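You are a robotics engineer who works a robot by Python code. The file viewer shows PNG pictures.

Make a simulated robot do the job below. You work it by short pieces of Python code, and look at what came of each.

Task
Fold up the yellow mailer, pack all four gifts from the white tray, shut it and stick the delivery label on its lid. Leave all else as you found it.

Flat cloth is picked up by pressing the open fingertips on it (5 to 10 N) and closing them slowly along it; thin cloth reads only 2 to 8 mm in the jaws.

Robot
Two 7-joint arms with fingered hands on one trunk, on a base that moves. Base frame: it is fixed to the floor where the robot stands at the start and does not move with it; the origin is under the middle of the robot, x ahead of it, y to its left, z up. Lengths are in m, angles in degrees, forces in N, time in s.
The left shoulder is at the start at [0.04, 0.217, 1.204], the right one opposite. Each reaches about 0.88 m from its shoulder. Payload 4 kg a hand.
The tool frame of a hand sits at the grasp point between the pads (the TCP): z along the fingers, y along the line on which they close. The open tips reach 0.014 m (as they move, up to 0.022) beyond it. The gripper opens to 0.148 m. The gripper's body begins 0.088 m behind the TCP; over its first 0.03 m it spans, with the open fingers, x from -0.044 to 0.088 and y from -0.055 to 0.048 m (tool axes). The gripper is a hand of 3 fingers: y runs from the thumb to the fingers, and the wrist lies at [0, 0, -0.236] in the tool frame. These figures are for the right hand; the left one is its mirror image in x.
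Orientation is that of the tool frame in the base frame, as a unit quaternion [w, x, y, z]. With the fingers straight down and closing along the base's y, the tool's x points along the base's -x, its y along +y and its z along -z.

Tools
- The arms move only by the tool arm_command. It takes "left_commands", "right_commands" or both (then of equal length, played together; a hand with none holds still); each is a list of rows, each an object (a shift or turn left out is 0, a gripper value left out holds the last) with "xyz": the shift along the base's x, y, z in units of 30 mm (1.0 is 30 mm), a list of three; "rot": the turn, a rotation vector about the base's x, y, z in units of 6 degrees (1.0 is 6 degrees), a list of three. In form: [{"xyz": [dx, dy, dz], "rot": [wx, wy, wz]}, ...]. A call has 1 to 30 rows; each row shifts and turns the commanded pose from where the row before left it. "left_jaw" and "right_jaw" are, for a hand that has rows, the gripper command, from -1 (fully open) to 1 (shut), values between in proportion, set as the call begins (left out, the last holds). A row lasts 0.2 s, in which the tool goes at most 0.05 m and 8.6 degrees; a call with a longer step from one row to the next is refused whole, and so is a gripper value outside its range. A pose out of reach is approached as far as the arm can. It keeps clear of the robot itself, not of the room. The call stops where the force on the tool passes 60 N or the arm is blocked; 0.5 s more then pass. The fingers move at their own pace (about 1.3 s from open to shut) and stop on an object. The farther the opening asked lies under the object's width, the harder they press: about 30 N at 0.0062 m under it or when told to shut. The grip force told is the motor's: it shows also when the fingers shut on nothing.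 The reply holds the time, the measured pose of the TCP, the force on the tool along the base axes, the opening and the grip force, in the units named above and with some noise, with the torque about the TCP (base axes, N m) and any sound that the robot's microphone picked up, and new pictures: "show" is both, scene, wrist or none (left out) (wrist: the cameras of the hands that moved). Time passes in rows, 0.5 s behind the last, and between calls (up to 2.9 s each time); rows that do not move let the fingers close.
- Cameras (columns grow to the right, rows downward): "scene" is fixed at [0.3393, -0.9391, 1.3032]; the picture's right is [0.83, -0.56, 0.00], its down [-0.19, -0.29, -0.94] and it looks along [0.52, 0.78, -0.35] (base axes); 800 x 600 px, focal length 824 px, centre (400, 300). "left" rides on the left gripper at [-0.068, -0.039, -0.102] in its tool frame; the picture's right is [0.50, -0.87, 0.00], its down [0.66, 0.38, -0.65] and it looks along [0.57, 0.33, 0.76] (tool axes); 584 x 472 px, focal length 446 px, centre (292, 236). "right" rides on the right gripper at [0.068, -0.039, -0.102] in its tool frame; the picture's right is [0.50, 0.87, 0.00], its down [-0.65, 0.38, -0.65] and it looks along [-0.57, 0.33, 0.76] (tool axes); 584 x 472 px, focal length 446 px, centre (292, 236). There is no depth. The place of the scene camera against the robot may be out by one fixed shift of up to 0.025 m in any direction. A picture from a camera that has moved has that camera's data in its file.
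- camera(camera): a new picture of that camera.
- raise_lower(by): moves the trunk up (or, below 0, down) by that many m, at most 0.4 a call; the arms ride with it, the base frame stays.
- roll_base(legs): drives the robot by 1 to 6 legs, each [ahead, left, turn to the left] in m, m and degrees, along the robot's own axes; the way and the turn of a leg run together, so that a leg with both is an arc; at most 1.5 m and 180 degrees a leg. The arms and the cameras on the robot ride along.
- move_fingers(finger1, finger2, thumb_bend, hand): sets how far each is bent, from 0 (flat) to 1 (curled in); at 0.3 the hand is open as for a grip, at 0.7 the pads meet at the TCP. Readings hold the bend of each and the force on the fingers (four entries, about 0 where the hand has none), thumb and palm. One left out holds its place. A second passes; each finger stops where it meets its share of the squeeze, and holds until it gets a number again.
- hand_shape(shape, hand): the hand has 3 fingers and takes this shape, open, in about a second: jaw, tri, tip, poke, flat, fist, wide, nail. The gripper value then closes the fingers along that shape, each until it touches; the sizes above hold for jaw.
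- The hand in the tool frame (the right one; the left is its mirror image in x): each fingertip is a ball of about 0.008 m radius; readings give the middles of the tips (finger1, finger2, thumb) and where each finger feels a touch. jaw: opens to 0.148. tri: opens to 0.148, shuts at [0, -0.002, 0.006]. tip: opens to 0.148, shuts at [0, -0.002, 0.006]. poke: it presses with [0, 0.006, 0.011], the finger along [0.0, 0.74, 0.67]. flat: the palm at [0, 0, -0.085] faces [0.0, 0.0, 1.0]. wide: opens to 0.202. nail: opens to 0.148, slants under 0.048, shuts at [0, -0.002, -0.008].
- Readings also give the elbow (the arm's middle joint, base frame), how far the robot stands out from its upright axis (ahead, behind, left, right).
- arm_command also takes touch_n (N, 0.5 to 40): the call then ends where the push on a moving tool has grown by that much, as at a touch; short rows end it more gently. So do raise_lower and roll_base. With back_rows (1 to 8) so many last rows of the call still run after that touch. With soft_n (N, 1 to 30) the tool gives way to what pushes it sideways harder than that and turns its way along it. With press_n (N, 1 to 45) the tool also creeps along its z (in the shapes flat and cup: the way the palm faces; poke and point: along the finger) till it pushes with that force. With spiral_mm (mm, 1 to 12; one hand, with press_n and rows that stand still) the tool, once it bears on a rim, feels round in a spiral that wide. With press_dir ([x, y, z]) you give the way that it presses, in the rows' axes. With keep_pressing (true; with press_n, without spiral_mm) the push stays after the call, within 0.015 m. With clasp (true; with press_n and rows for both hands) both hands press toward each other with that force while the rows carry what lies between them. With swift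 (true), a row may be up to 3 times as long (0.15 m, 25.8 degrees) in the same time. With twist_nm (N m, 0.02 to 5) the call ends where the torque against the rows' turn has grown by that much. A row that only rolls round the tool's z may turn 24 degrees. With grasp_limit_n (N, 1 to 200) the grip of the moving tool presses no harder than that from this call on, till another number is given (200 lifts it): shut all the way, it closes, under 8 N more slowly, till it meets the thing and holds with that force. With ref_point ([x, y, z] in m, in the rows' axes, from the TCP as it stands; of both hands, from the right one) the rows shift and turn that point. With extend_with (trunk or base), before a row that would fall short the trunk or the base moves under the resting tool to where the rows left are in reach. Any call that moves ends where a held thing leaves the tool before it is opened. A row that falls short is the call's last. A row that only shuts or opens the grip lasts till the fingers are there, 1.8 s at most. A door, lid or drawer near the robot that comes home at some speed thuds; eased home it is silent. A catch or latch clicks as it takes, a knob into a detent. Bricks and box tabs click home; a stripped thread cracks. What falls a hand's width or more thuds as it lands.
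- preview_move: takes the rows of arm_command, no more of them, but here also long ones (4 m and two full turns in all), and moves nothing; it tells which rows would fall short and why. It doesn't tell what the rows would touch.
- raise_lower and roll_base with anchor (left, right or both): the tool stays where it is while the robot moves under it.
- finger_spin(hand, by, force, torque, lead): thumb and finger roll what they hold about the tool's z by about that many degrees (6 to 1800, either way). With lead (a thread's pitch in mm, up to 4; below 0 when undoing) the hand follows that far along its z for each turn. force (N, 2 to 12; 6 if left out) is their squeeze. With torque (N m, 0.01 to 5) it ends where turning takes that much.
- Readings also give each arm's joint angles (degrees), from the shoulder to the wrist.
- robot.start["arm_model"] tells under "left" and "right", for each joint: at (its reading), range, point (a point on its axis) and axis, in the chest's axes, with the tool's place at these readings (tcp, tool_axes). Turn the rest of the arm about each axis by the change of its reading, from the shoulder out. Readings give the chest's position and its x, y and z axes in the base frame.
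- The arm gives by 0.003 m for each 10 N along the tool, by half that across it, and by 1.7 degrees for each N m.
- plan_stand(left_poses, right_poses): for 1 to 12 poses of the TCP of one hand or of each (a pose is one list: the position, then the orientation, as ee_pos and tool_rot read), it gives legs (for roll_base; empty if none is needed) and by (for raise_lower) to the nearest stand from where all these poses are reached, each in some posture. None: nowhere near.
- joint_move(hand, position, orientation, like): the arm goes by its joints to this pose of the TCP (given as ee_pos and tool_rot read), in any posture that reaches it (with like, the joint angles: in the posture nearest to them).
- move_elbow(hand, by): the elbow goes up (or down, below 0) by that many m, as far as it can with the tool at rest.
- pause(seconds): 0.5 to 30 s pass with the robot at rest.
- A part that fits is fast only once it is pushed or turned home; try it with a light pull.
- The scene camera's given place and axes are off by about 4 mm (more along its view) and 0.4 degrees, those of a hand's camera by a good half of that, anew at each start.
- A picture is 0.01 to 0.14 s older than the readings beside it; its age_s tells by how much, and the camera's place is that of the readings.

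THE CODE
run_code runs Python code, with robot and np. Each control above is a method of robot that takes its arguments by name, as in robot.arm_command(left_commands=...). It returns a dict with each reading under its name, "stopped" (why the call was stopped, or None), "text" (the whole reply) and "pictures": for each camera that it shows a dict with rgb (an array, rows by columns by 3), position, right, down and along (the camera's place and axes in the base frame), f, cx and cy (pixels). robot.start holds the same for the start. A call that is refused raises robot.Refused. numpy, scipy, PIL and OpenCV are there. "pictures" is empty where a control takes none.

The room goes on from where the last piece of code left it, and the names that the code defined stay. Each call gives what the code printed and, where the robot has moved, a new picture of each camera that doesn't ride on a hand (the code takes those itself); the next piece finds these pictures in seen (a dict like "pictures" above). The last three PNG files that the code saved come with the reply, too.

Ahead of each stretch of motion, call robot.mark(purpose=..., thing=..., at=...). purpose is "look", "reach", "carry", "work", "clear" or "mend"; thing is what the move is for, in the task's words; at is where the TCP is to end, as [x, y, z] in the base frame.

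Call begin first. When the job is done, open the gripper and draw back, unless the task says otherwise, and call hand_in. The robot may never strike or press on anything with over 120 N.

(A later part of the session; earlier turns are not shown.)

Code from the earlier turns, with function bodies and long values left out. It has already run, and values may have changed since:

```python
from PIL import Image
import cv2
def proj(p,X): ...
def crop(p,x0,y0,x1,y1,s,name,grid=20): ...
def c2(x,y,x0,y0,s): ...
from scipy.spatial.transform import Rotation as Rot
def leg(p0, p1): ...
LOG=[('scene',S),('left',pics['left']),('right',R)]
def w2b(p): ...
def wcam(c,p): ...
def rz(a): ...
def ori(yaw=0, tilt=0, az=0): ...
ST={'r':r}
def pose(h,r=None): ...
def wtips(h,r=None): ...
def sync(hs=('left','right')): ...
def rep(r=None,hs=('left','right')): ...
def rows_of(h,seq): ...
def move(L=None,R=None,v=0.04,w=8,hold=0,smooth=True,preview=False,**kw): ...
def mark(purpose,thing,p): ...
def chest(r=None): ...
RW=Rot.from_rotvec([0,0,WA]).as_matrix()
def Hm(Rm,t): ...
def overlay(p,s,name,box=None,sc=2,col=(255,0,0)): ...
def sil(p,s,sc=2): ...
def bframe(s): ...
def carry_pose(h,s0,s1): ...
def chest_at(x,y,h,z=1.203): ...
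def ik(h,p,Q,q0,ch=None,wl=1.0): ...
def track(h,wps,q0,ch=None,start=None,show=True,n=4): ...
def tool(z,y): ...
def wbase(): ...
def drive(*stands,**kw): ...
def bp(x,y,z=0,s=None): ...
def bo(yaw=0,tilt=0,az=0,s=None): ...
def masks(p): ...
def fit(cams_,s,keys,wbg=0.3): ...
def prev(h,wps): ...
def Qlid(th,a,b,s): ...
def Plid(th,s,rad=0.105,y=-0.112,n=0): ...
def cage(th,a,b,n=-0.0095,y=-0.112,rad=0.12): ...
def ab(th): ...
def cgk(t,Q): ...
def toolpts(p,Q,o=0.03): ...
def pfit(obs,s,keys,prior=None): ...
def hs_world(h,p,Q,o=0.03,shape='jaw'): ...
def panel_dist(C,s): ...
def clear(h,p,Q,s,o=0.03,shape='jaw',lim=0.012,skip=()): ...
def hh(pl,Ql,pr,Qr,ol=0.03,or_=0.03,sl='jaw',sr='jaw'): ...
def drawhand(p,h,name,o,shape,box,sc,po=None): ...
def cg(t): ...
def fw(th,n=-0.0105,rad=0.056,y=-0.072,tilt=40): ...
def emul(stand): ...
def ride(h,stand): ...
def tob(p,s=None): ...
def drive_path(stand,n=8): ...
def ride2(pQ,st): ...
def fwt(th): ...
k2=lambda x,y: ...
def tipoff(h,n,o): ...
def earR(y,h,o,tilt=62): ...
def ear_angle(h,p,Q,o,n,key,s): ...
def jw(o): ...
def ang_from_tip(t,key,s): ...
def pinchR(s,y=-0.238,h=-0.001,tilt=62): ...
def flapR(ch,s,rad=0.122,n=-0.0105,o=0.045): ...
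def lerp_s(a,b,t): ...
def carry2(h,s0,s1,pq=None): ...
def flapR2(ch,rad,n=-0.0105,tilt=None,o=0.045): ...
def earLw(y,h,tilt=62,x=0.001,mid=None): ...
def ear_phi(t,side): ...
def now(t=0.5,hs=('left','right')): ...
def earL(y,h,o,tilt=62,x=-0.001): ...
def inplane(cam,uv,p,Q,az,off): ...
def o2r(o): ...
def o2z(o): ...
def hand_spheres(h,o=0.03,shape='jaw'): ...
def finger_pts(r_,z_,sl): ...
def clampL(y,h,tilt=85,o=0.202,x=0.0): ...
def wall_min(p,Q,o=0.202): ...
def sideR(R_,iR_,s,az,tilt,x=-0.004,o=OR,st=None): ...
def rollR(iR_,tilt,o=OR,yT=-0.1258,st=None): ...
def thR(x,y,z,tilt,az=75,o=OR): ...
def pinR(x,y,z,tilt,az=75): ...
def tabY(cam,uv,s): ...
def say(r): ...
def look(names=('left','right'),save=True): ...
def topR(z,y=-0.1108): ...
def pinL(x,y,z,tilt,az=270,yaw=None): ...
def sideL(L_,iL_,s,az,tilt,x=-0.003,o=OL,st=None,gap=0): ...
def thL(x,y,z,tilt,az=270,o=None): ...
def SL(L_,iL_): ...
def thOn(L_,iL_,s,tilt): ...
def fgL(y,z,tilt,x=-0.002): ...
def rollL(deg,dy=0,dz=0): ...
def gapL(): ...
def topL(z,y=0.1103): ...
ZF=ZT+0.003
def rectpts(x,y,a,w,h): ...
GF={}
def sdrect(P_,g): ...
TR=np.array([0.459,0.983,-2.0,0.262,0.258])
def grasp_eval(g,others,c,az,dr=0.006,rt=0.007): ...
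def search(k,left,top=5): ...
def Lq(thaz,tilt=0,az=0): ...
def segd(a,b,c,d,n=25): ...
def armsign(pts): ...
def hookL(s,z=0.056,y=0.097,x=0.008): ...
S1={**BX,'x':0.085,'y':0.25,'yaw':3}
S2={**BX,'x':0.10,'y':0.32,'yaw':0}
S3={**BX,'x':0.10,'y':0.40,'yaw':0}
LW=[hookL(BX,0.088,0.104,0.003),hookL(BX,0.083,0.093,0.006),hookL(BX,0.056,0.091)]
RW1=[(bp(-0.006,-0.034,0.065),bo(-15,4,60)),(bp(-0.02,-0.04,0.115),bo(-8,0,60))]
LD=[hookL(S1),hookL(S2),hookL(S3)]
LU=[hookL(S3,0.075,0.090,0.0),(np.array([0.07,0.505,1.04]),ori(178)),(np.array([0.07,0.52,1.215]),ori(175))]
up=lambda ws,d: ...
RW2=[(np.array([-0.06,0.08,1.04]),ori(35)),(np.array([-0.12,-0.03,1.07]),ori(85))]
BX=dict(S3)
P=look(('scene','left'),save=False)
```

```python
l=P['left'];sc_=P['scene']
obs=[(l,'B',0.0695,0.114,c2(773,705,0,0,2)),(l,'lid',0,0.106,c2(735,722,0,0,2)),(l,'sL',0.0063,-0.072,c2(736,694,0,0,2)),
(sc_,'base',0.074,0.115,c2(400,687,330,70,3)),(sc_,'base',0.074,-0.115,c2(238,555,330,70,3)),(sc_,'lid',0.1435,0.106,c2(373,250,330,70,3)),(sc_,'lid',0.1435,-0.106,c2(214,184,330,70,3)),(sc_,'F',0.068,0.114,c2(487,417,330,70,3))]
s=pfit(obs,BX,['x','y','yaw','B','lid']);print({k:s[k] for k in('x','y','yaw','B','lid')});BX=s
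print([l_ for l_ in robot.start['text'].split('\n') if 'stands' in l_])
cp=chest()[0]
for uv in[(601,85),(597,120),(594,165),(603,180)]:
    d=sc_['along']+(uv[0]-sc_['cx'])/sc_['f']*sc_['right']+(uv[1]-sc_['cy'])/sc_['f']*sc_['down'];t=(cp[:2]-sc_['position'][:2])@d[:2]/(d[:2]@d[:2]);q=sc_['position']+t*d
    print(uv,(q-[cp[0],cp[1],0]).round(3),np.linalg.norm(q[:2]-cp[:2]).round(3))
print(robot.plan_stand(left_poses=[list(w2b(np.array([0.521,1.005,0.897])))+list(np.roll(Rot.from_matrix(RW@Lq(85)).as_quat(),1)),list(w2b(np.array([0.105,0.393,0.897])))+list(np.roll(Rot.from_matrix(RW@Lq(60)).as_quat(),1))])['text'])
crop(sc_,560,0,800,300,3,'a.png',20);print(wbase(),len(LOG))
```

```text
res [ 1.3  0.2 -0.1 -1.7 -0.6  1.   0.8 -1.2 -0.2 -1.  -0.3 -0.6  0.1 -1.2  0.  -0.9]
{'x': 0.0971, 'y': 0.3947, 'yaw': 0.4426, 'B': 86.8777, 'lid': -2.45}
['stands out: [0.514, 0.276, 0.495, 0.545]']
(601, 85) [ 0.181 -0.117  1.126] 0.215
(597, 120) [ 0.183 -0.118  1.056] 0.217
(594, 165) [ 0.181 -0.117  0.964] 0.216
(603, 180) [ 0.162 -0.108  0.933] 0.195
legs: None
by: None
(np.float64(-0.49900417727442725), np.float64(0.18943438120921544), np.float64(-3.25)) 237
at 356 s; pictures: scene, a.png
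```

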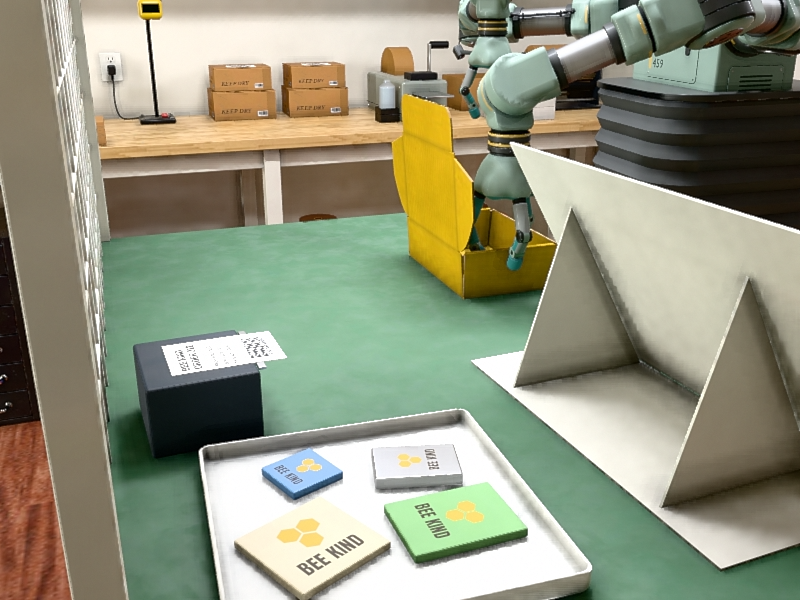

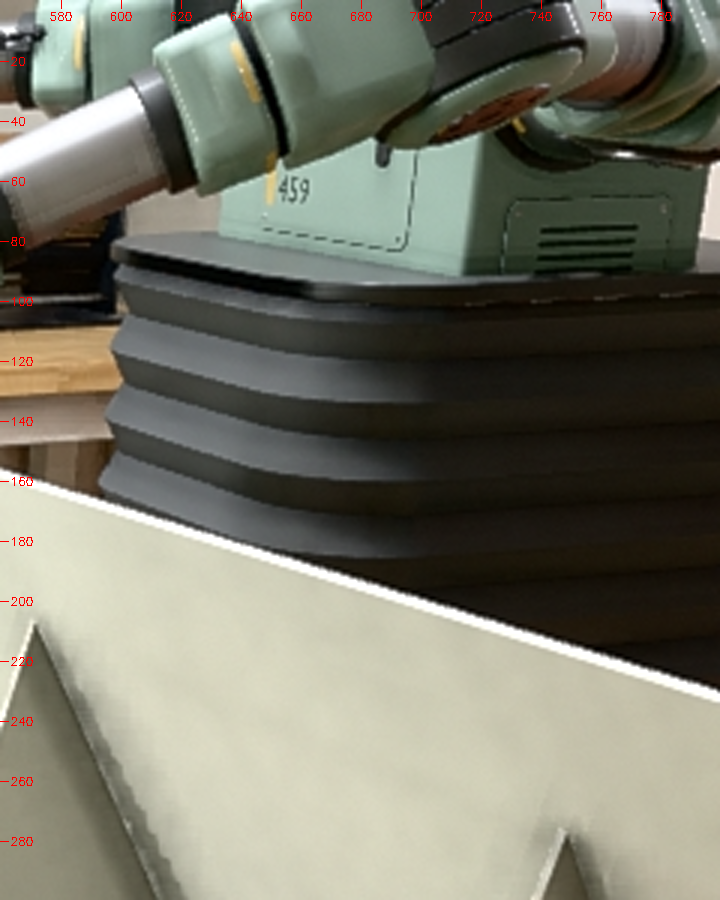

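```python
STD=(-0.29,0.85,-70)
E=emul(STD)
lift=[(np.array([0.10,0.503,0.965]),ori(180)),(np.array([0.07,0.505,1.04]),ori(178)),(np.array([0.07,0.52,1.18]),ori(175))]
b=wbase();M=Hm(rz(STD[2]),[STD[0],STD[1],0])@np.linalg.inv(Hm(rz(b[2]),[b[0],b[1],0]));print('ride',(M@np.r_[lift[-1][0],1])[:3])
path=[((0.40,0.80,1.21),Lq(70)),((0.50,0.99,1.10),Lq(85)),((0.521,1.005,0.96),Lq(85)),((0.521,1.005,0.897),Lq(85)),((0.50,0.98,1.05),Lq(85)),((0.36,0.78,1.20),Lq(80)),((0.10,0.47,1.19),Lq(62)),((0.10,0.395,1.05),Lq(60)),((0.105,0.395,0.897),Lq(60))]
prev('left',lift+[E(np.array(p)-[0,0,0.02],Q) for p,Q in path])
q=track('left',lift,ST['r']['left_joint angles'])
ch=chest_at(*STD,1.28);q=track('left',path,q,ch)
```

```text
ride [0.2383 0.4577 1.18  ]
left hand would fall short: row 4, 5, 6, 7, 8, 9, 10 (row 4: joint 6 at its end (1 is at the shoulder); short by 0.044 m and 6.0 degrees; another posture of the arm reaches the last pose; with extend_with the robot looks for a place from which the rows are in reach)
left fingertips at the last pose, as now bent (base frame): [[1.179, 0.086, 0.87], [1.134, 0.067, 0.87], [1.172, 0.037, 0.871]]
l [0.1   0.503 0.965] err 0.0 q [  95.   42. -111.   71. -106.   88.   94.] elb [-0.15  0.61  1.27] wr [0.1 0.5 1.2]
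l [0.07  0.505 1.04 ] err 0.0 q [ 102.   48. -107.   81. -112.  100.   92.] elb [-0.17  0.64  1.3 ] wr [0.07 0.5  1.28]
l [0.07 0.52 1.18] err 0.0 q [ 117.   45. -109.   73. -112.  118.   74.] elb [-0.19  0.63  1.38] wr [0.07 0.52 1.42]
l [0.4  0.8  1.21] err 23.6 q [ 170.   84. -147.   79. -161.  164.   58.] elb [0.28 0.98 1.33] wr [0.43 0.77 1.44]
l [0.5  0.99 1.1 ] err 40.5 q [ 168.   89. -147.   26. -164.  143.   33.] elb [0.28 0.98 1.3 ] wr [0.56 0.99 1.33]
l [0.521 1.005 0.96 ] err 0.0 q [ 122.  105. -123.   49. -125.  100.   71.] elb [0.25 1.06 1.23] wr [0.52 1.   1.2 ]
l [0.521 1.005 0.897] err 0.0 q [ 144.  106. -147.   42. -124.   93.   70.] elb [0.25 1.04 1.2 ] wr [0.52 1.   1.13]
l [0.5  0.98 1.05] err 0.0 q [  96.  106.  -92.   64. -132.  114.   74.] elb [0.24 1.08 1.27] wr [0.5  0.98 1.29]
l [0.36 0.78 1.2 ] err 0.0 q [  42.  100.  -21.   98. -134.  141.  100.] elb [0.26 1.02 1.34] wr [0.36 0.78 1.44]
l [0.1  0.47 1.19] err 0.0 q [-50. 143.  54.  98. -88.  94. 151.] elb [0.2  0.73 1.47] wr [0.1  0.47 1.43]
l [0.1   0.395 1.05 ] err 14.1 q [-66. 147.  50.  91. -88.  69. 157.] elb [0.2  0.67 1.39] wr [0.11 0.42 1.29]
l [0.105 0.395 0.897] err 74.4 q [-66. 147.  23. 101. -78.  19. 172.] elb [0.21 0.67 1.38] wr [0.15 0.5  1.17]
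at 356 s; pictures: scene
```

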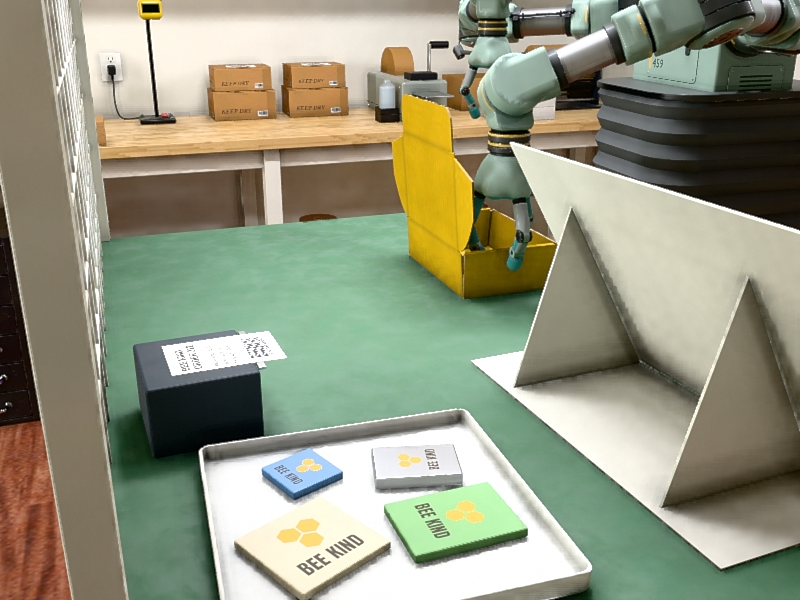

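```python
cz0=chest()[0][2]
def cyc(g,ta,tb):
    g=np.array(g);d=((tb-ta+180)%360)-180
    return [((0.40,0.76,1.12),Lq(ta+0.3*d)),((g[0]-0.02,g[1]-0.04,1.02),Lq(ta)),((g[0],g[1],0.897),Lq(ta)),((g[0]-0.01,g[1]-0.02,0.99),Lq(ta)),((0.38,0.72,1.11),Lq(ta+0.3*d)),((0.22,0.612,1.16),Lq(ta+0.6*d)),((0.10,0.56,1.15),Lq(ta+0.8*d)),((0.075,0.42,1.06),Lq(tb)),((0.10,0.395,0.897),Lq(tb))]
for STD in((-0.285,0.80,-55),(-0.285,0.82,-62),(-0.285,0.85,-70),(-0.285,0.88,-85)):
  for cz in(1.30,1.33):
    E=emul(STD);dz=np.array([0,0,cz-cz0])
    lift=[(np.array([0.07,0.505,1.04]),ori(178)),(np.array([0.07,0.52,1.19])-dz,ori(175))]
    path=cyc((0.521,1.005),85,60)
    print(STD,cz,end=' ');seq=lift+[E(np.array(p)-dz,Q) for p,Q in path]
    print(robot.preview_move(left_commands=rows_of('left',seq))['text'].split('\n')[0][:200])
```

```text
(-0.285, 0.8, -55) 1.3 every row is in reach
(-0.285, 0.8, -55) 1.33 left hand would fall short: row 5 (row 5: the arm is stretched; short by 0.007 m and 0.0 degrees; another posture of the arm reaches the last pose; with extend_with the robot looks for a place from wh
(-0.285, 0.82, -62) 1.3 every row is in reach
(-0.285, 0.82, -62) 1.33 every row is in reach
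(-0.285, 0.85, -70) 1.3 every row is in reach
(-0.285, 0.85, -70) 1.33 every row is in reach
(-0.285, 0.88, -85) 1.3 every row is in reach
(-0.285, 0.88, -85) 1.33 every row is in reach
at 356 s; pictures: scene
```

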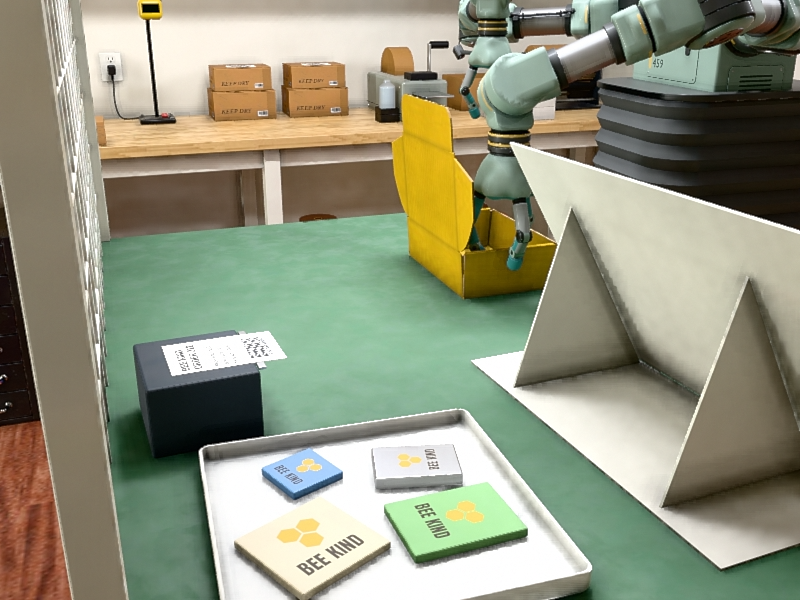

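```python
STD=(-0.287,0.83,-63)
dzT=1.312-chest()[0][2]
lift=[(np.array([0.103,0.503,0.968]),ori(180)),(np.array([0.075,0.52,1.04]),ori(178)),(np.array([0.06,0.575,1.195-dzT]),ori(175))]
b=wbase();lg=leg(b,STD);print(lg)
for t in np.linspace(0,1,5):
    th=np.radians(lg[2])*t;d=np.array(lg[:2])*t
    if t>0: d=np.array([[np.sin(th),-(1-np.cos(th))],[1-np.cos(th),np.sin(th)]])@d/th
    c=np.array(b[:2])+rz(b[2])[:2,:2]@d;R2=rz(np.degrees(th))[:2,:2]
    print(c.round(3),(c+R2@(lift[-1][0][:2]-b[:2])).round(3),(c+R2@(pose('right')[0][:2]-b[:2])).round(3))
mark('clear','yellow mailer',lift[-1][0]+[0,0,dzT])
r=move(L=lift,v=0.035,w=7);print(r['stopped'])
ST['r']=robot.raise_lower(by=round(float(dzT),3));sync();rep(hs=('left',))
mark('reach','gifts in the white tray',ride('left',STD)[0])
drive(STD);rep()
```

```text
[-0.1806, 0.6828, -59.75]
[-0.499  0.189] [0.06  0.575] [-0.12  -0.032]
[-0.512  0.365] [0.128 0.593] [-0.202  0.053]
[-0.478  0.538] [0.198 0.594] [-0.26   0.157]
[-0.402  0.697] [0.266 0.576] [-0.289  0.272]
[-0.287  0.83 ] [0.328 0.541] [-0.287  0.391]
None
L p [0.0591 0.5736 1.1947] z [-0. -0. -1.] y [-0.09 -1.    0.  ] F [-0.7  1.1 -0.6] M [-0.   -0.02  0.01] open 0.0418 grip 0.1 wide [0.59, 0.59, 0.59] ff [0.0, 0.2, 0.0, 0.1, 0.1, 0.0]
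   tips [[0.0329, 0.5605, 1.1894], [0.0821, 0.5565, 1.1889], [0.0615, 0.6012, 1.1886]] elbow [-0.213  0.65   1.442] q [123.1, 49.9, -126.0, 76.4, -100.5, 104.2, 74.4]
t | 359.3 | chest | [-0.498  0.189  1.316]
[[-0.1806, 0.6828, -59.75]]
base [ -0.295   0.824 -61.95 ] None
L p [0.3237 0.5427 1.1959] z [-0.  0. -1.] y [-0.9  -0.44 -0.  ] F [-0.4 -0.   0.5] M [-0.02 -0.01  0.01] open 0.0418 grip 0.0 wide [0.59, 0.59, 0.59] ff [0.1, 0.0, 0.1, 0.1, 0.0, 0.0]
   tips [[0.2989, 0.5583, 1.1906], [0.321, 0.5141, 1.1901], [0.3485, 0.555, 1.1898]] elbow [0.252 0.817 1.441] q [123.3, 50.0, -126.0, 76.5, -100.5, 104.3, 74.4]
R p [-0.286   0.3809  1.1255] z [ 0.  0. -1.] y [-0.45  0.89  0.  ] F [ 0.4  0.4 -0.2] M [ 0.01 -0.02  0.  ] open 0.0406 grip 0.0 wide [0.59, 0.59, 0.59] ff [0.0, 0.0, 0.0, 0.0, 0.0, 0.0]
   tips [[-0.3143, 0.3826, 1.1194], [-0.2705, 0.404, 1.1191], [-0.273, 0.3564, 1.1195]] elbow [-0.552  0.332  1.289] q [82.0, 45.6, -69.5, 126.4, 143.0, -132.9, -49.3]
t | 363.5 | chest | [-0.293  0.818  1.316] | cut short: leg 1
at 364 s; pictures: scene
```

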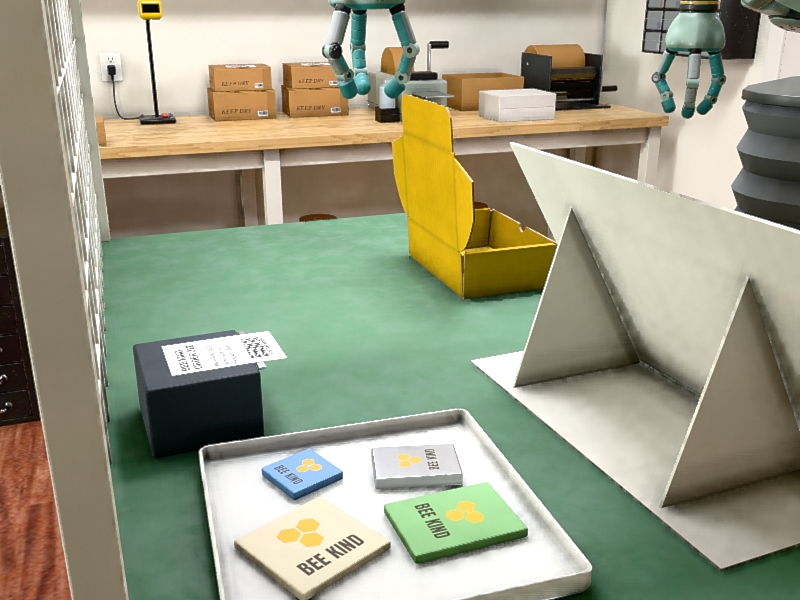

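```python
print([l_ for l_ in ST['r']['text'].split('\n') if not l_.startswith(('left_','right_'))])
prev('left',[(np.array(p),Q) for p,Q in cyc((0.521,1.005),85,60)])
q=track('left',cyc((0.521,1.005),85,60),ST['r']['left_joint angles'])
def search2(k,left,azs,top=4,dr=0.006,box=0.010):
    g=GF[k];oth=[GF[j] for j in left if j!=k];out=[]
    for az in azs:
        for dx in np.arange(-box,box+1e-6,0.002):
            for dy in np.arange(-box,box+1e-6,0.002):
                e=grasp_eval(g,oth,g[:2]+[dx,dy],az,dr)
                if e is None or e['corner']<0.007 or np.ptp(e['r'])>0.012: continue
                out.append((min(e['clear'],0.007)+0.3*min(e['corner'],0.014)-0.2*np.ptp(e['r'])-0.0001*e['dev'].max(),az,dx,dy,e))
    out.sort(key=lambda t:-t[0])
    for s_,az,dx,dy,e in out[:top]: print('  ',k,'az',az,'d',round(dx,3),round(dy,3),e)
search2('cream',GF,[82,85,88,91])
```

```text
['clock: 363.5', 'trunk travel left (down, up): [-0.486, 0.019]', 'robot x, y, heading: [1.4093, -0.466, 103.9]', 'stands out: [0.602, 0.276, 0.556, 0.531]', 'chest position: [1.4087, -0.4601, 1.3162]', 'chest axes: [[-0.2389, 0.971, -0.005], [-0.971, -0.2389, 0.0004], [-0.0008, 0.0049, 1.0]]', 'stops so far: 1', 'cut short: leg 1']
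every row is in reach
left fingertips at the last pose, as now bent (base frame): [[1.158, 0.039, 0.891], [1.123, 0.073, 0.891], [1.11, 0.026, 0.891]]
l [0.4  0.76 1.12] err 0.0 q [ 116.   84. -112.   89. -126.  115.  106.] elb [0.26 1.   1.34] wr [0.4  0.76 1.36]
l [0.501 0.965 1.02 ] err 0.0 q [  97.   94. -111.   57. -111.   94.   82.] elb [0.24 1.05 1.31] wr [0.5  0.96 1.26]
l [0.521 1.005 0.897] err 0.0 q [  49.   74. -103.   19.  -63.   77.   60.] elb [0.26 0.97 1.23] wr [0.52 1.   1.13]
l [0.511 0.985 0.99 ] err 0.0 q [ 66.  91. -91.  49. -97.  85.  78.] elb [0.25 1.04 1.31] wr [0.51 0.98 1.23]
l [0.38 0.72 1.11] err 0.0 q [  84.   80.  -78.   91. -131.  119.  110.] elb [0.27 0.98 1.31] wr [0.38 0.72 1.35]
l [0.22  0.612 1.16 ] err 0.0 q [  96.   65.  -83.  111. -127.  125.  135.] elb [0.28 0.88 1.34] wr [0.22 0.61 1.4 ]
l [0.1  0.56 1.15] err 0.0 q [  93.   49.  -80.  119. -126.  124.  155.] elb [0.26 0.78 1.33] wr [0.1  0.56 1.39]
l [0.075 0.42  1.06 ] err 0.0 q [  85.   29.  -85.   91. -132.  112.  147.] elb [0.2  0.67 1.29] wr [0.07 0.42 1.3 ]
l [0.1   0.395 0.897] err 0.0 q [  70.   24.  -90.   72. -132.   92.  144.] elb [0.17 0.66 1.2 ] wr [0.1  0.4  1.13]
   cream az 88 d 0.0 -0.002 {'r': array([0.059 , 0.0505, 0.0585]), 'dev': array([27.,  3., 33.]), 'corner': np.float64(0.0136), 'clear': np.float64(0.0033), 'r0': np.float64(0.06499999999999996)}
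   cream az 91 d -0.002 -0.004 {'r': array([0.059 , 0.048 , 0.0595]), 'dev': array([24.,  6., 36.]), 'corner': np.float64(0.0131), 'clear': np.float64(0.0032), 'r0': np.float64(0.06549999999999996)}
   cream az 85 d 0.002 0.002 {'r': array([0.0575, 0.054 , 0.0595]), 'dev': array([30.,  0., 30.]), 'corner': np.float64(0.0122), 'clear': np.float64(0.0013), 'r0': np.float64(0.06549999999999996)}
   cream az 82 d 0.004 0.004 {'r': array([0.0585, 0.0565, 0.059 ]), 'dev': array([33.,  3., 27.]), 'corner': np.float64(0.0071), 'clear': np.float64(0.0025), 'r0': np.float64(0.06499999999999996)}
at 364 s; pictures: scene
```

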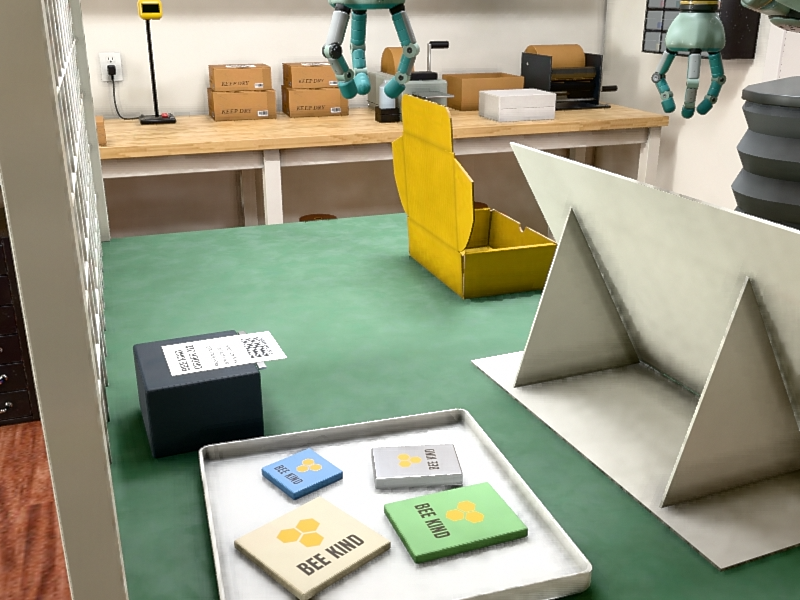

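```python
def r2o(r): return float(np.interp(r,[0.008,0.0235,0.0285,0.031,0.0376,0.05,0.0565,0.07,0.082,0.1085],[0,0.0305,0.04,0.0458,0.06,0.085,0.096,0.1235,0.148,0.202]))
W1=[((0.41,0.76,1.13),Lq(58)),((0.50,0.96,1.03),Lq(84)),((0.519,1.002,0.975),Lq(88))]
mark('reach','cream gift',(0.519,1.002,0.897))
r=move(L=W1,v=0.04,w=7,left_jaw=jw(r2o(0.065)));rep(hs=('left',))
P=look(('left','scene'),save=False)
def ovg(p,name,ks=None,sc=2,extra=()):
    im=cv2.resize(p['rgb'],None,fx=sc,fy=sc,interpolation=cv2.INTER_CUBIC).copy()
    def poly(q,col):
        for a,b in zip(q,np.roll(q,-1,0)):
            g=a+(b-a)*np.linspace(0,1,12)[:,None];g=g[(g-p['position'])@p['along']>0.02]
            if len(g)>1: cv2.polylines(im,[np.round(((proj(p,g)+.5)*sc-.5)*16).astype(np.int32)],False,col,1,cv2.LINE_AA,4)
    for k in(ks or GF): poly(np.c_[rectpts(*GF[k][:5]),np.full(4,ZF+GF[k][5])],(255,0,0))
    poly(np.c_[rectpts(*TR),np.full(4,0.901)],(0,0,255))
    for q in extra: poly(q,(255,0,255))
    Image.fromarray(im).save(name)
ovg(P['left'],'c.png')
```

```text
L p [0.4105 0.7826 1.1064] z [-0.    0.01 -1.  ] y [-0.5  -0.87 -0.  ] F [-1.7  0.6 -0.1] M [-0.01 -0.01 -0.01] open 0.1127 grip 0.1 wide [0.39, 0.4, 0.4] ff [0.1, 0.0, 0.0, 0.1, 0.0, 0.0]
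   tips [[0.3461, 0.7825, 1.1005], [0.4433, 0.7276, 1.0994], [0.4421, 0.8391, 1.0999]] elbow [0.256 1.02  1.332] q [126.6, 87.3, -123.6, 89.4, -126.2, 113.9, 86.5]
t | 366.5 | chest | [-0.291  0.819  1.318] | left joints allow a turn about the tool's z of: [260.0, -80.0] | the left wrist leant on something, up to 76 N | hardest press of base, trunk or arm so far: 72 N | stopped in row 9 (left hand): the arm was blocked (hand on something outside); the commanded pose is now the measured one
at 367 s; hardest press of base, trunk or arm so far: 72 N; pictures: scene, c.png
```

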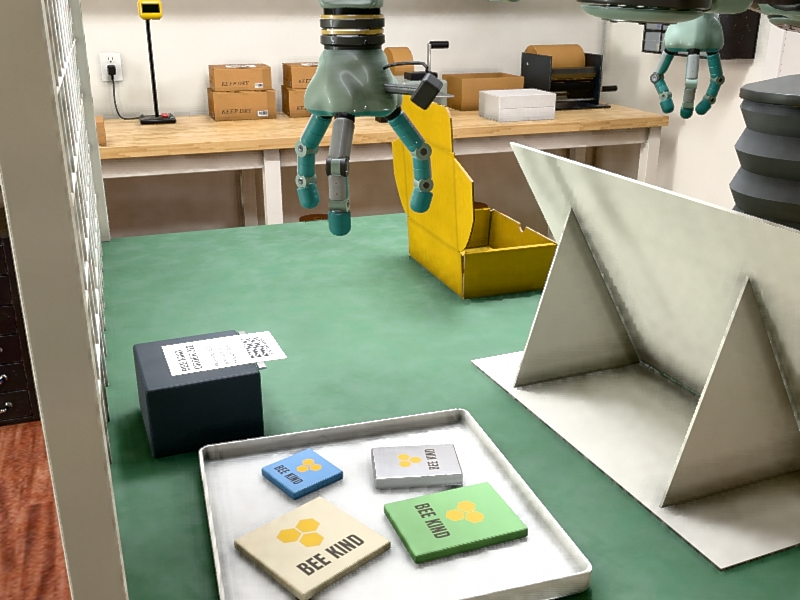

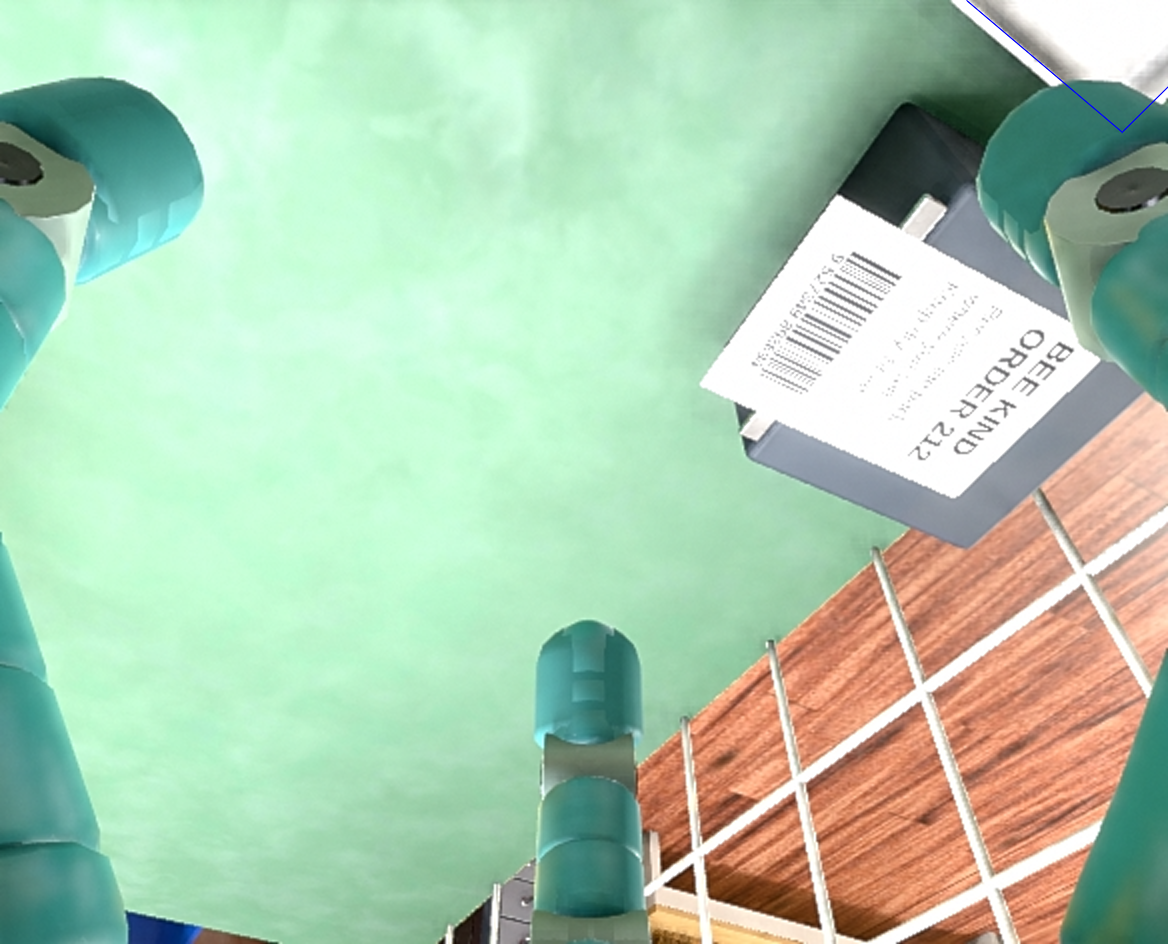

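```python
print(ST['r']['text'][-700:])
LABPIC=P['left']
tg=np.array([[0.48,0.8,1.40],[0.48,0.8,1.33],[0.5,0.4,1.4],[0.5,1.1,1.4]])
c_=[]
al=[(c,p) for c,p in robot.start['pictures'].items()]+LOG
for i,(c,p) in enumerate(al):
    q=wcam(c,p);H,W2=q['rgb'].shape[:2];ok=[]
    for t in tg:
        z=(t-q['position'])@q['along'];u=proj(q,t) if z>0.05 else (-1,-1);ok.append(bool(0<u[0]<W2 and 0<u[1]<H))
    if any(ok): c_.append(i);print(i,c,q['position'].round(2),q['along'].round(2),ok)
```

```text
[-0.0006, -0.0277, 0.006]]
right_joint angles: [81.4, 45.9, -69.4, 126.6, 142.5, -132.8, -49.6]
right_elbow: [1.7827, -0.0523, 1.2878]
left joints allow a turn about the tool's z of: [260.0, -80.0]
the left wrist leant on something, up to 76 N
trunk travel left (down, up): [-0.489, 0.017]
robot x, y, heading: [1.4101, -0.4661, 103.8]
stands out: [0.463, 0.276, 0.681, 0.529]
chest position: [1.4059, -0.4605, 1.3181]
chest axes: [[-0.2383, 0.9712, -0.0044], [-0.9712, -0.2383, -0.0025], [-0.0035, 0.0036, 1.0]]
hardest press of base, trunk or arm so far: 72 N
stops so far: 2
stopped in row 9 (left hand): the arm was blocked (hand on something outside); the commanded pose is now the measured one
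39 right [ 0.06 -0.19  0.89] [0.6  0.8  0.04] [True, True, True, True]
43 right [ 0.18 -0.18  0.89] [0.7  0.71 0.04] [False, True, False, False]
57 right [ 0.19 -0.14  1.  ] [-0.1   0.99  0.07] [True, True, False, True]
62 right [ 0.1  -0.21  1.02] [0.04 1.   0.08] [True, True, False, True]
65 right [-0.17 -0.09  1.02] [0.63 0.77 0.07] [True, True, True, True]
73 right [ 0.   -0.12  0.92] [0.29 0.93 0.22] [True, True, True, True]
74 right [ 0.01 -0.12  0.93] [0.28 0.94 0.21] [True, True, True, True]
76 right [ 0.01 -0.12  0.93] [0.28 0.94 0.21] [True, True, True, True]
78 right [ 0.   -0.12  0.93] [0.29 0.93 0.22] [True, True, True, True]
80 right [ 0.01 -0.12  0.93] [0.29 0.93 0.22] [True, True, True, True]
82 right [ 0.02 -0.07  0.95] [0.29 0.93 0.22] [True, True, True, True]
84 right [ 0.01 -0.1   0.94] [0.29 0.93 0.22] [True, True, True, True]
86 right [-0.01 -0.18  0.93] [0.29 0.93 0.22] [True, True, True, True]
89 right [-0.01 -0.18  0.93] [0.29 0.93 0.22] [True, True, True, True]
93 right [ 0.   -0.14  0.9 ] [ 0.74  0.67 -0.06] [False, True, True, False]
96 right [ 0.   -0.14  0.9 ] [ 0.74  0.67 -0.06] [False, True, True, False]
125 right [-0.01 -0.16  0.9 ] [0.78 0.62 0.1 ] [True, True, True, True]
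131 right [-0.01 -0.15  0.89] [0.75 0.64 0.14] [True, True, True, True]
134 right [-0.   -0.09  0.98] [0.63 0.77 0.01] [True, True, True, True]
at 367 s; hardest press of base, trunk or arm so far: 72 N; pictures: none, as the robot has not moved
```

```python
def markpic(i,name,pts,sc=2):
    c,p=al[i];q=wcam(c,p);im=cv2.resize(q['rgb'],None,fx=sc,fy=sc,interpolation=cv2.INTER_CUBIC).copy()
    for t in pts:
        u=(proj(q,np.array(t))+.5)*sc;cv2.circle(im,(int(u[0]),int(u[1])),5,(255,0,0),1)
    Image.fromarray(im).save(name);return q
pp_=[(0.41,0.78,1.342),(0.41,0.78,1.40),(0.256,1.02,1.332)]
for i,n in((65,'a.png'),(82,'b.png'),(134,'c.png')): markpic(i,n,pp_)
```

```text
at 367 s; hardest press of base, trunk or arm so far: 72 N; pictures: a.png, b.png, c.png
```

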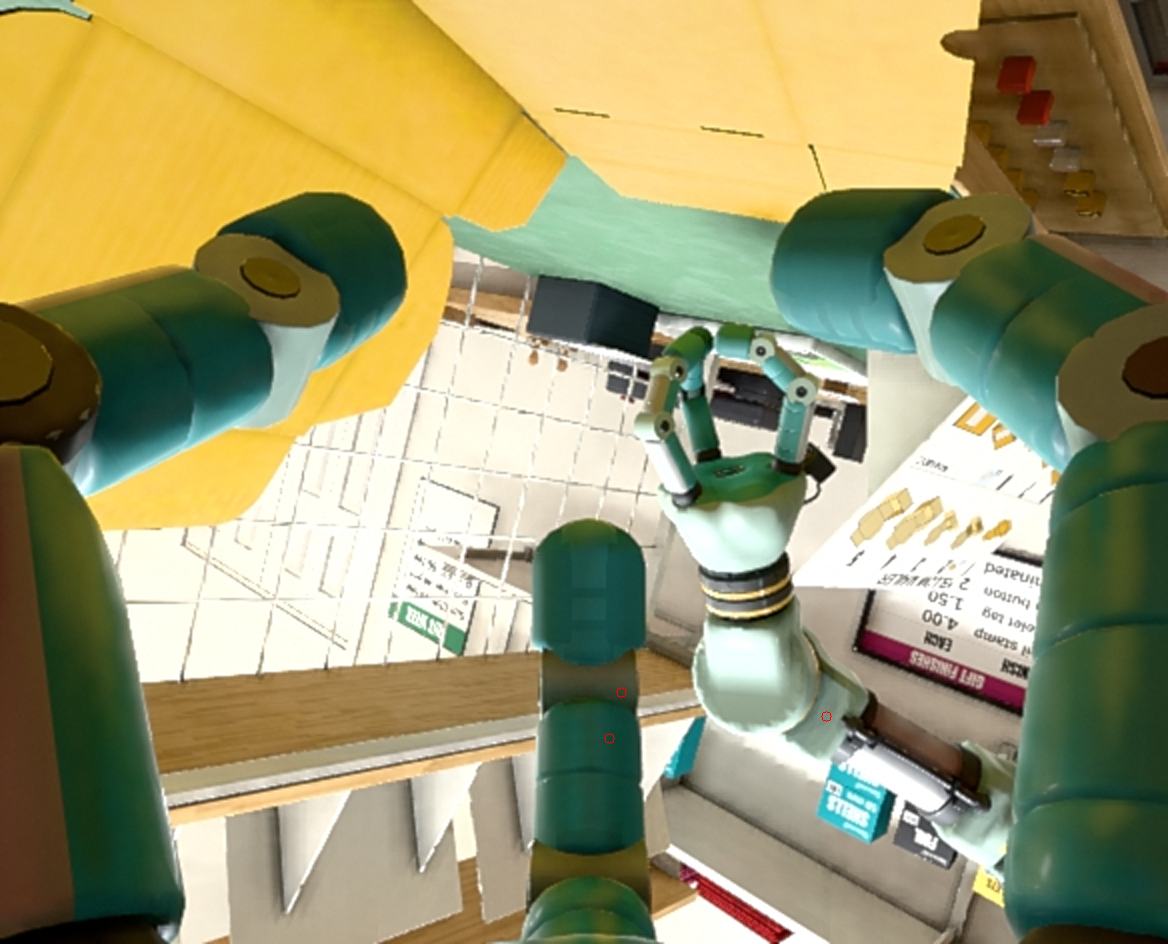

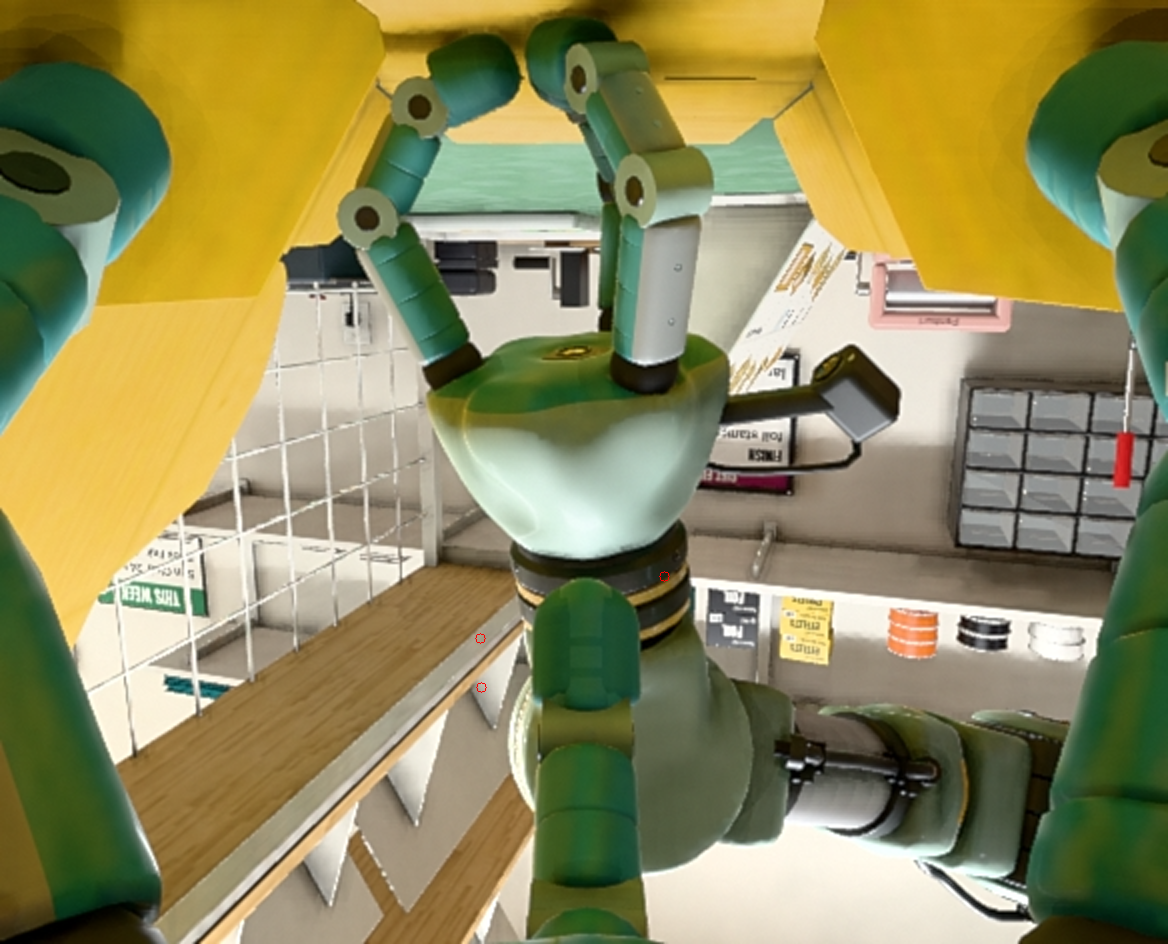

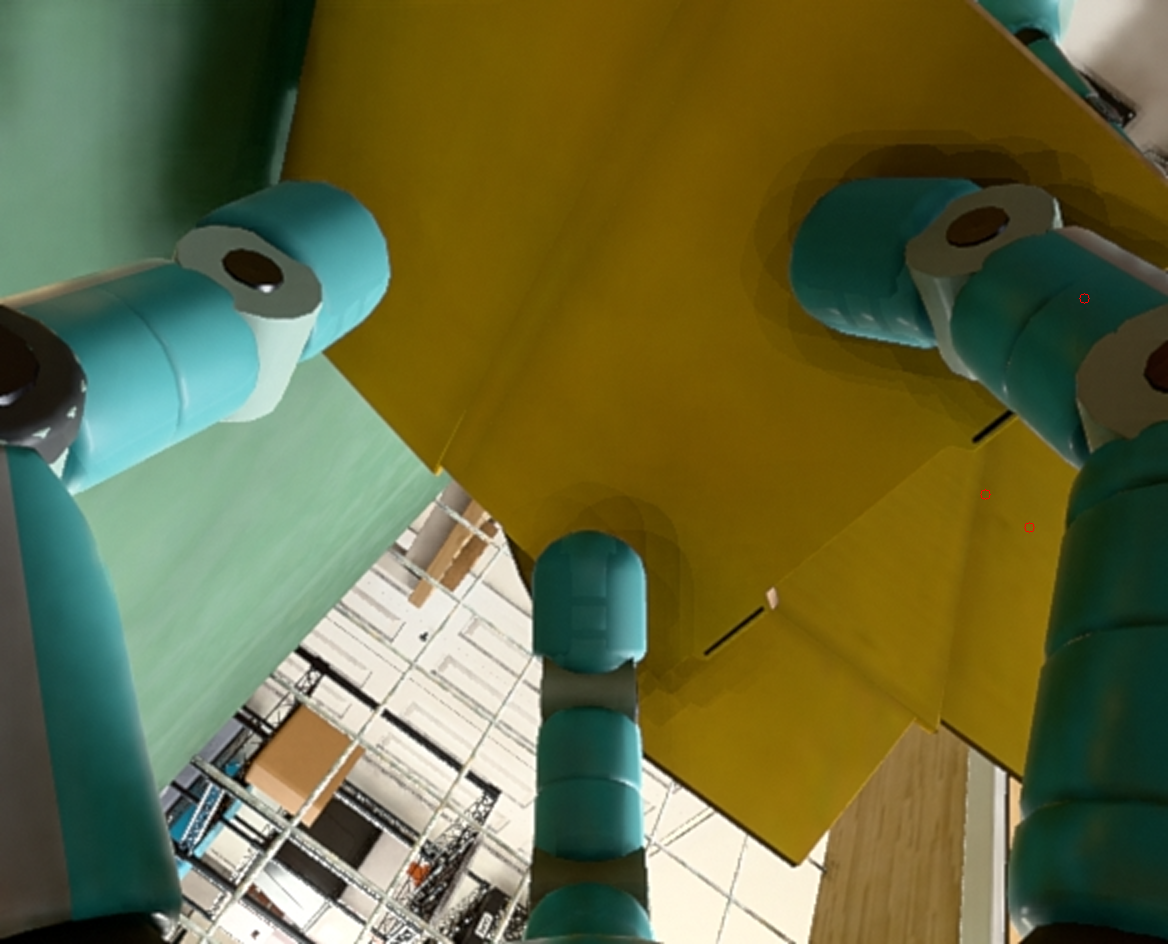

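```python
for i,n in((57,'a.png'),(62,'b.png'),(125,'c.png')): markpic(i,n,pp_)
def ang(i,u,v,sc=2):
    q=wcam(*al[i]);u=u/sc-.5;v=v/sc-.5;d=q['along']+(u-q['cx'])/q['f']*q['right']+(v-q['cy'])/q['f']*q['down'];return q['position'],d/d[0]
for i,u,v in((65,330,667),(65,330,752),(65,330,786),(65,330,801),(82,250,683),(82,160,917),(82,196,943),(82,222,943),(134,830,800),(134,966,800),(134,1008,800)):
    c,d=ang(i,u,v);print(i,u,v,'cam',c.round(3),'slope',d.round(3),'z at X=.68,.5,.47,.45:',[round(c[2]+d[2]*(x-c[0]),3) for x in(.68,.5,.47,.45)])
```

```text
65 330 667 cam [-0.17  -0.094  1.021] slope [1.    0.772 0.448] z at X=.68,.5,.47,.45: [np.float64(1.401), np.float64(1.321), np.float64(1.307), np.float64(1.298)]
65 330 752 cam [-0.17  -0.094  1.021] slope [1.    0.807 0.58 ] z at X=.68,.5,.47,.45: [np.float64(1.514), np.float64(1.41), np.float64(1.392), np.float64(1.381)]
65 330 786 cam [-0.17  -0.094  1.021] slope [1.    0.822 0.636] z at X=.68,.5,.47,.45: [np.float64(1.561), np.float64(1.447), np.float64(1.428), np.float64(1.415)]
65 330 801 cam [-0.17  -0.094  1.021] slope [1.    0.829 0.66 ] z at X=.68,.5,.47,.45: [np.float64(1.582), np.float64(1.463), np.float64(1.444), np.float64(1.43)]
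82 250 683 cam [ 0.024 -0.068  0.949] slope [1.    1.217 0.707] z at X=.68,.5,.47,.45: [np.float64(1.412), np.float64(1.285), np.float64(1.264), np.float64(1.25)]
82 160 917 cam [ 0.024 -0.068  0.949] slope [1.    0.966 0.99 ] z at X=.68,.5,.47,.45: [np.float64(1.598), np.float64(1.42), np.float64(1.39), np.float64(1.37)]
82 196 943 cam [ 0.024 -0.068  0.949] slope [1.    1.033 1.092] z at X=.68,.5,.47,.45: [np.float64(1.665), np.float64(1.468), np.float64(1.435), np.float64(1.413)]
82 222 943 cam [ 0.024 -0.068  0.949] slope [1.    1.091 1.139] z at X=.68,.5,.47,.45: [np.float64(1.695), np.float64(1.49), np.float64(1.456), np.float64(1.433)]
134 830 800 cam [-0.004 -0.092  0.98 ] slope [1.    0.937 0.614] z at X=.68,.5,.47,.45: [np.float64(1.4), np.float64(1.289), np.float64(1.271), np.float64(1.258)]
134 966 800 cam [-0.004 -0.092  0.98 ] slope [1.    1.124 0.866] z at X=.68,.5,.47,.45: [np.float64(1.572), np.float64(1.416), np.float64(1.39), np.float64(1.372)]
134 1008 800 cam [-0.004 -0.092  0.98 ] slope [1.    1.19  0.954] z at X=.68,.5,.47,.45: [np.float64(1.632), np.float64(1.461), np.float64(1.432), np.float64(1.413)]
at 367 s; hardest press of base, trunk or arm so far: 72 N; pictures: a.png, b.png, c.png
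```

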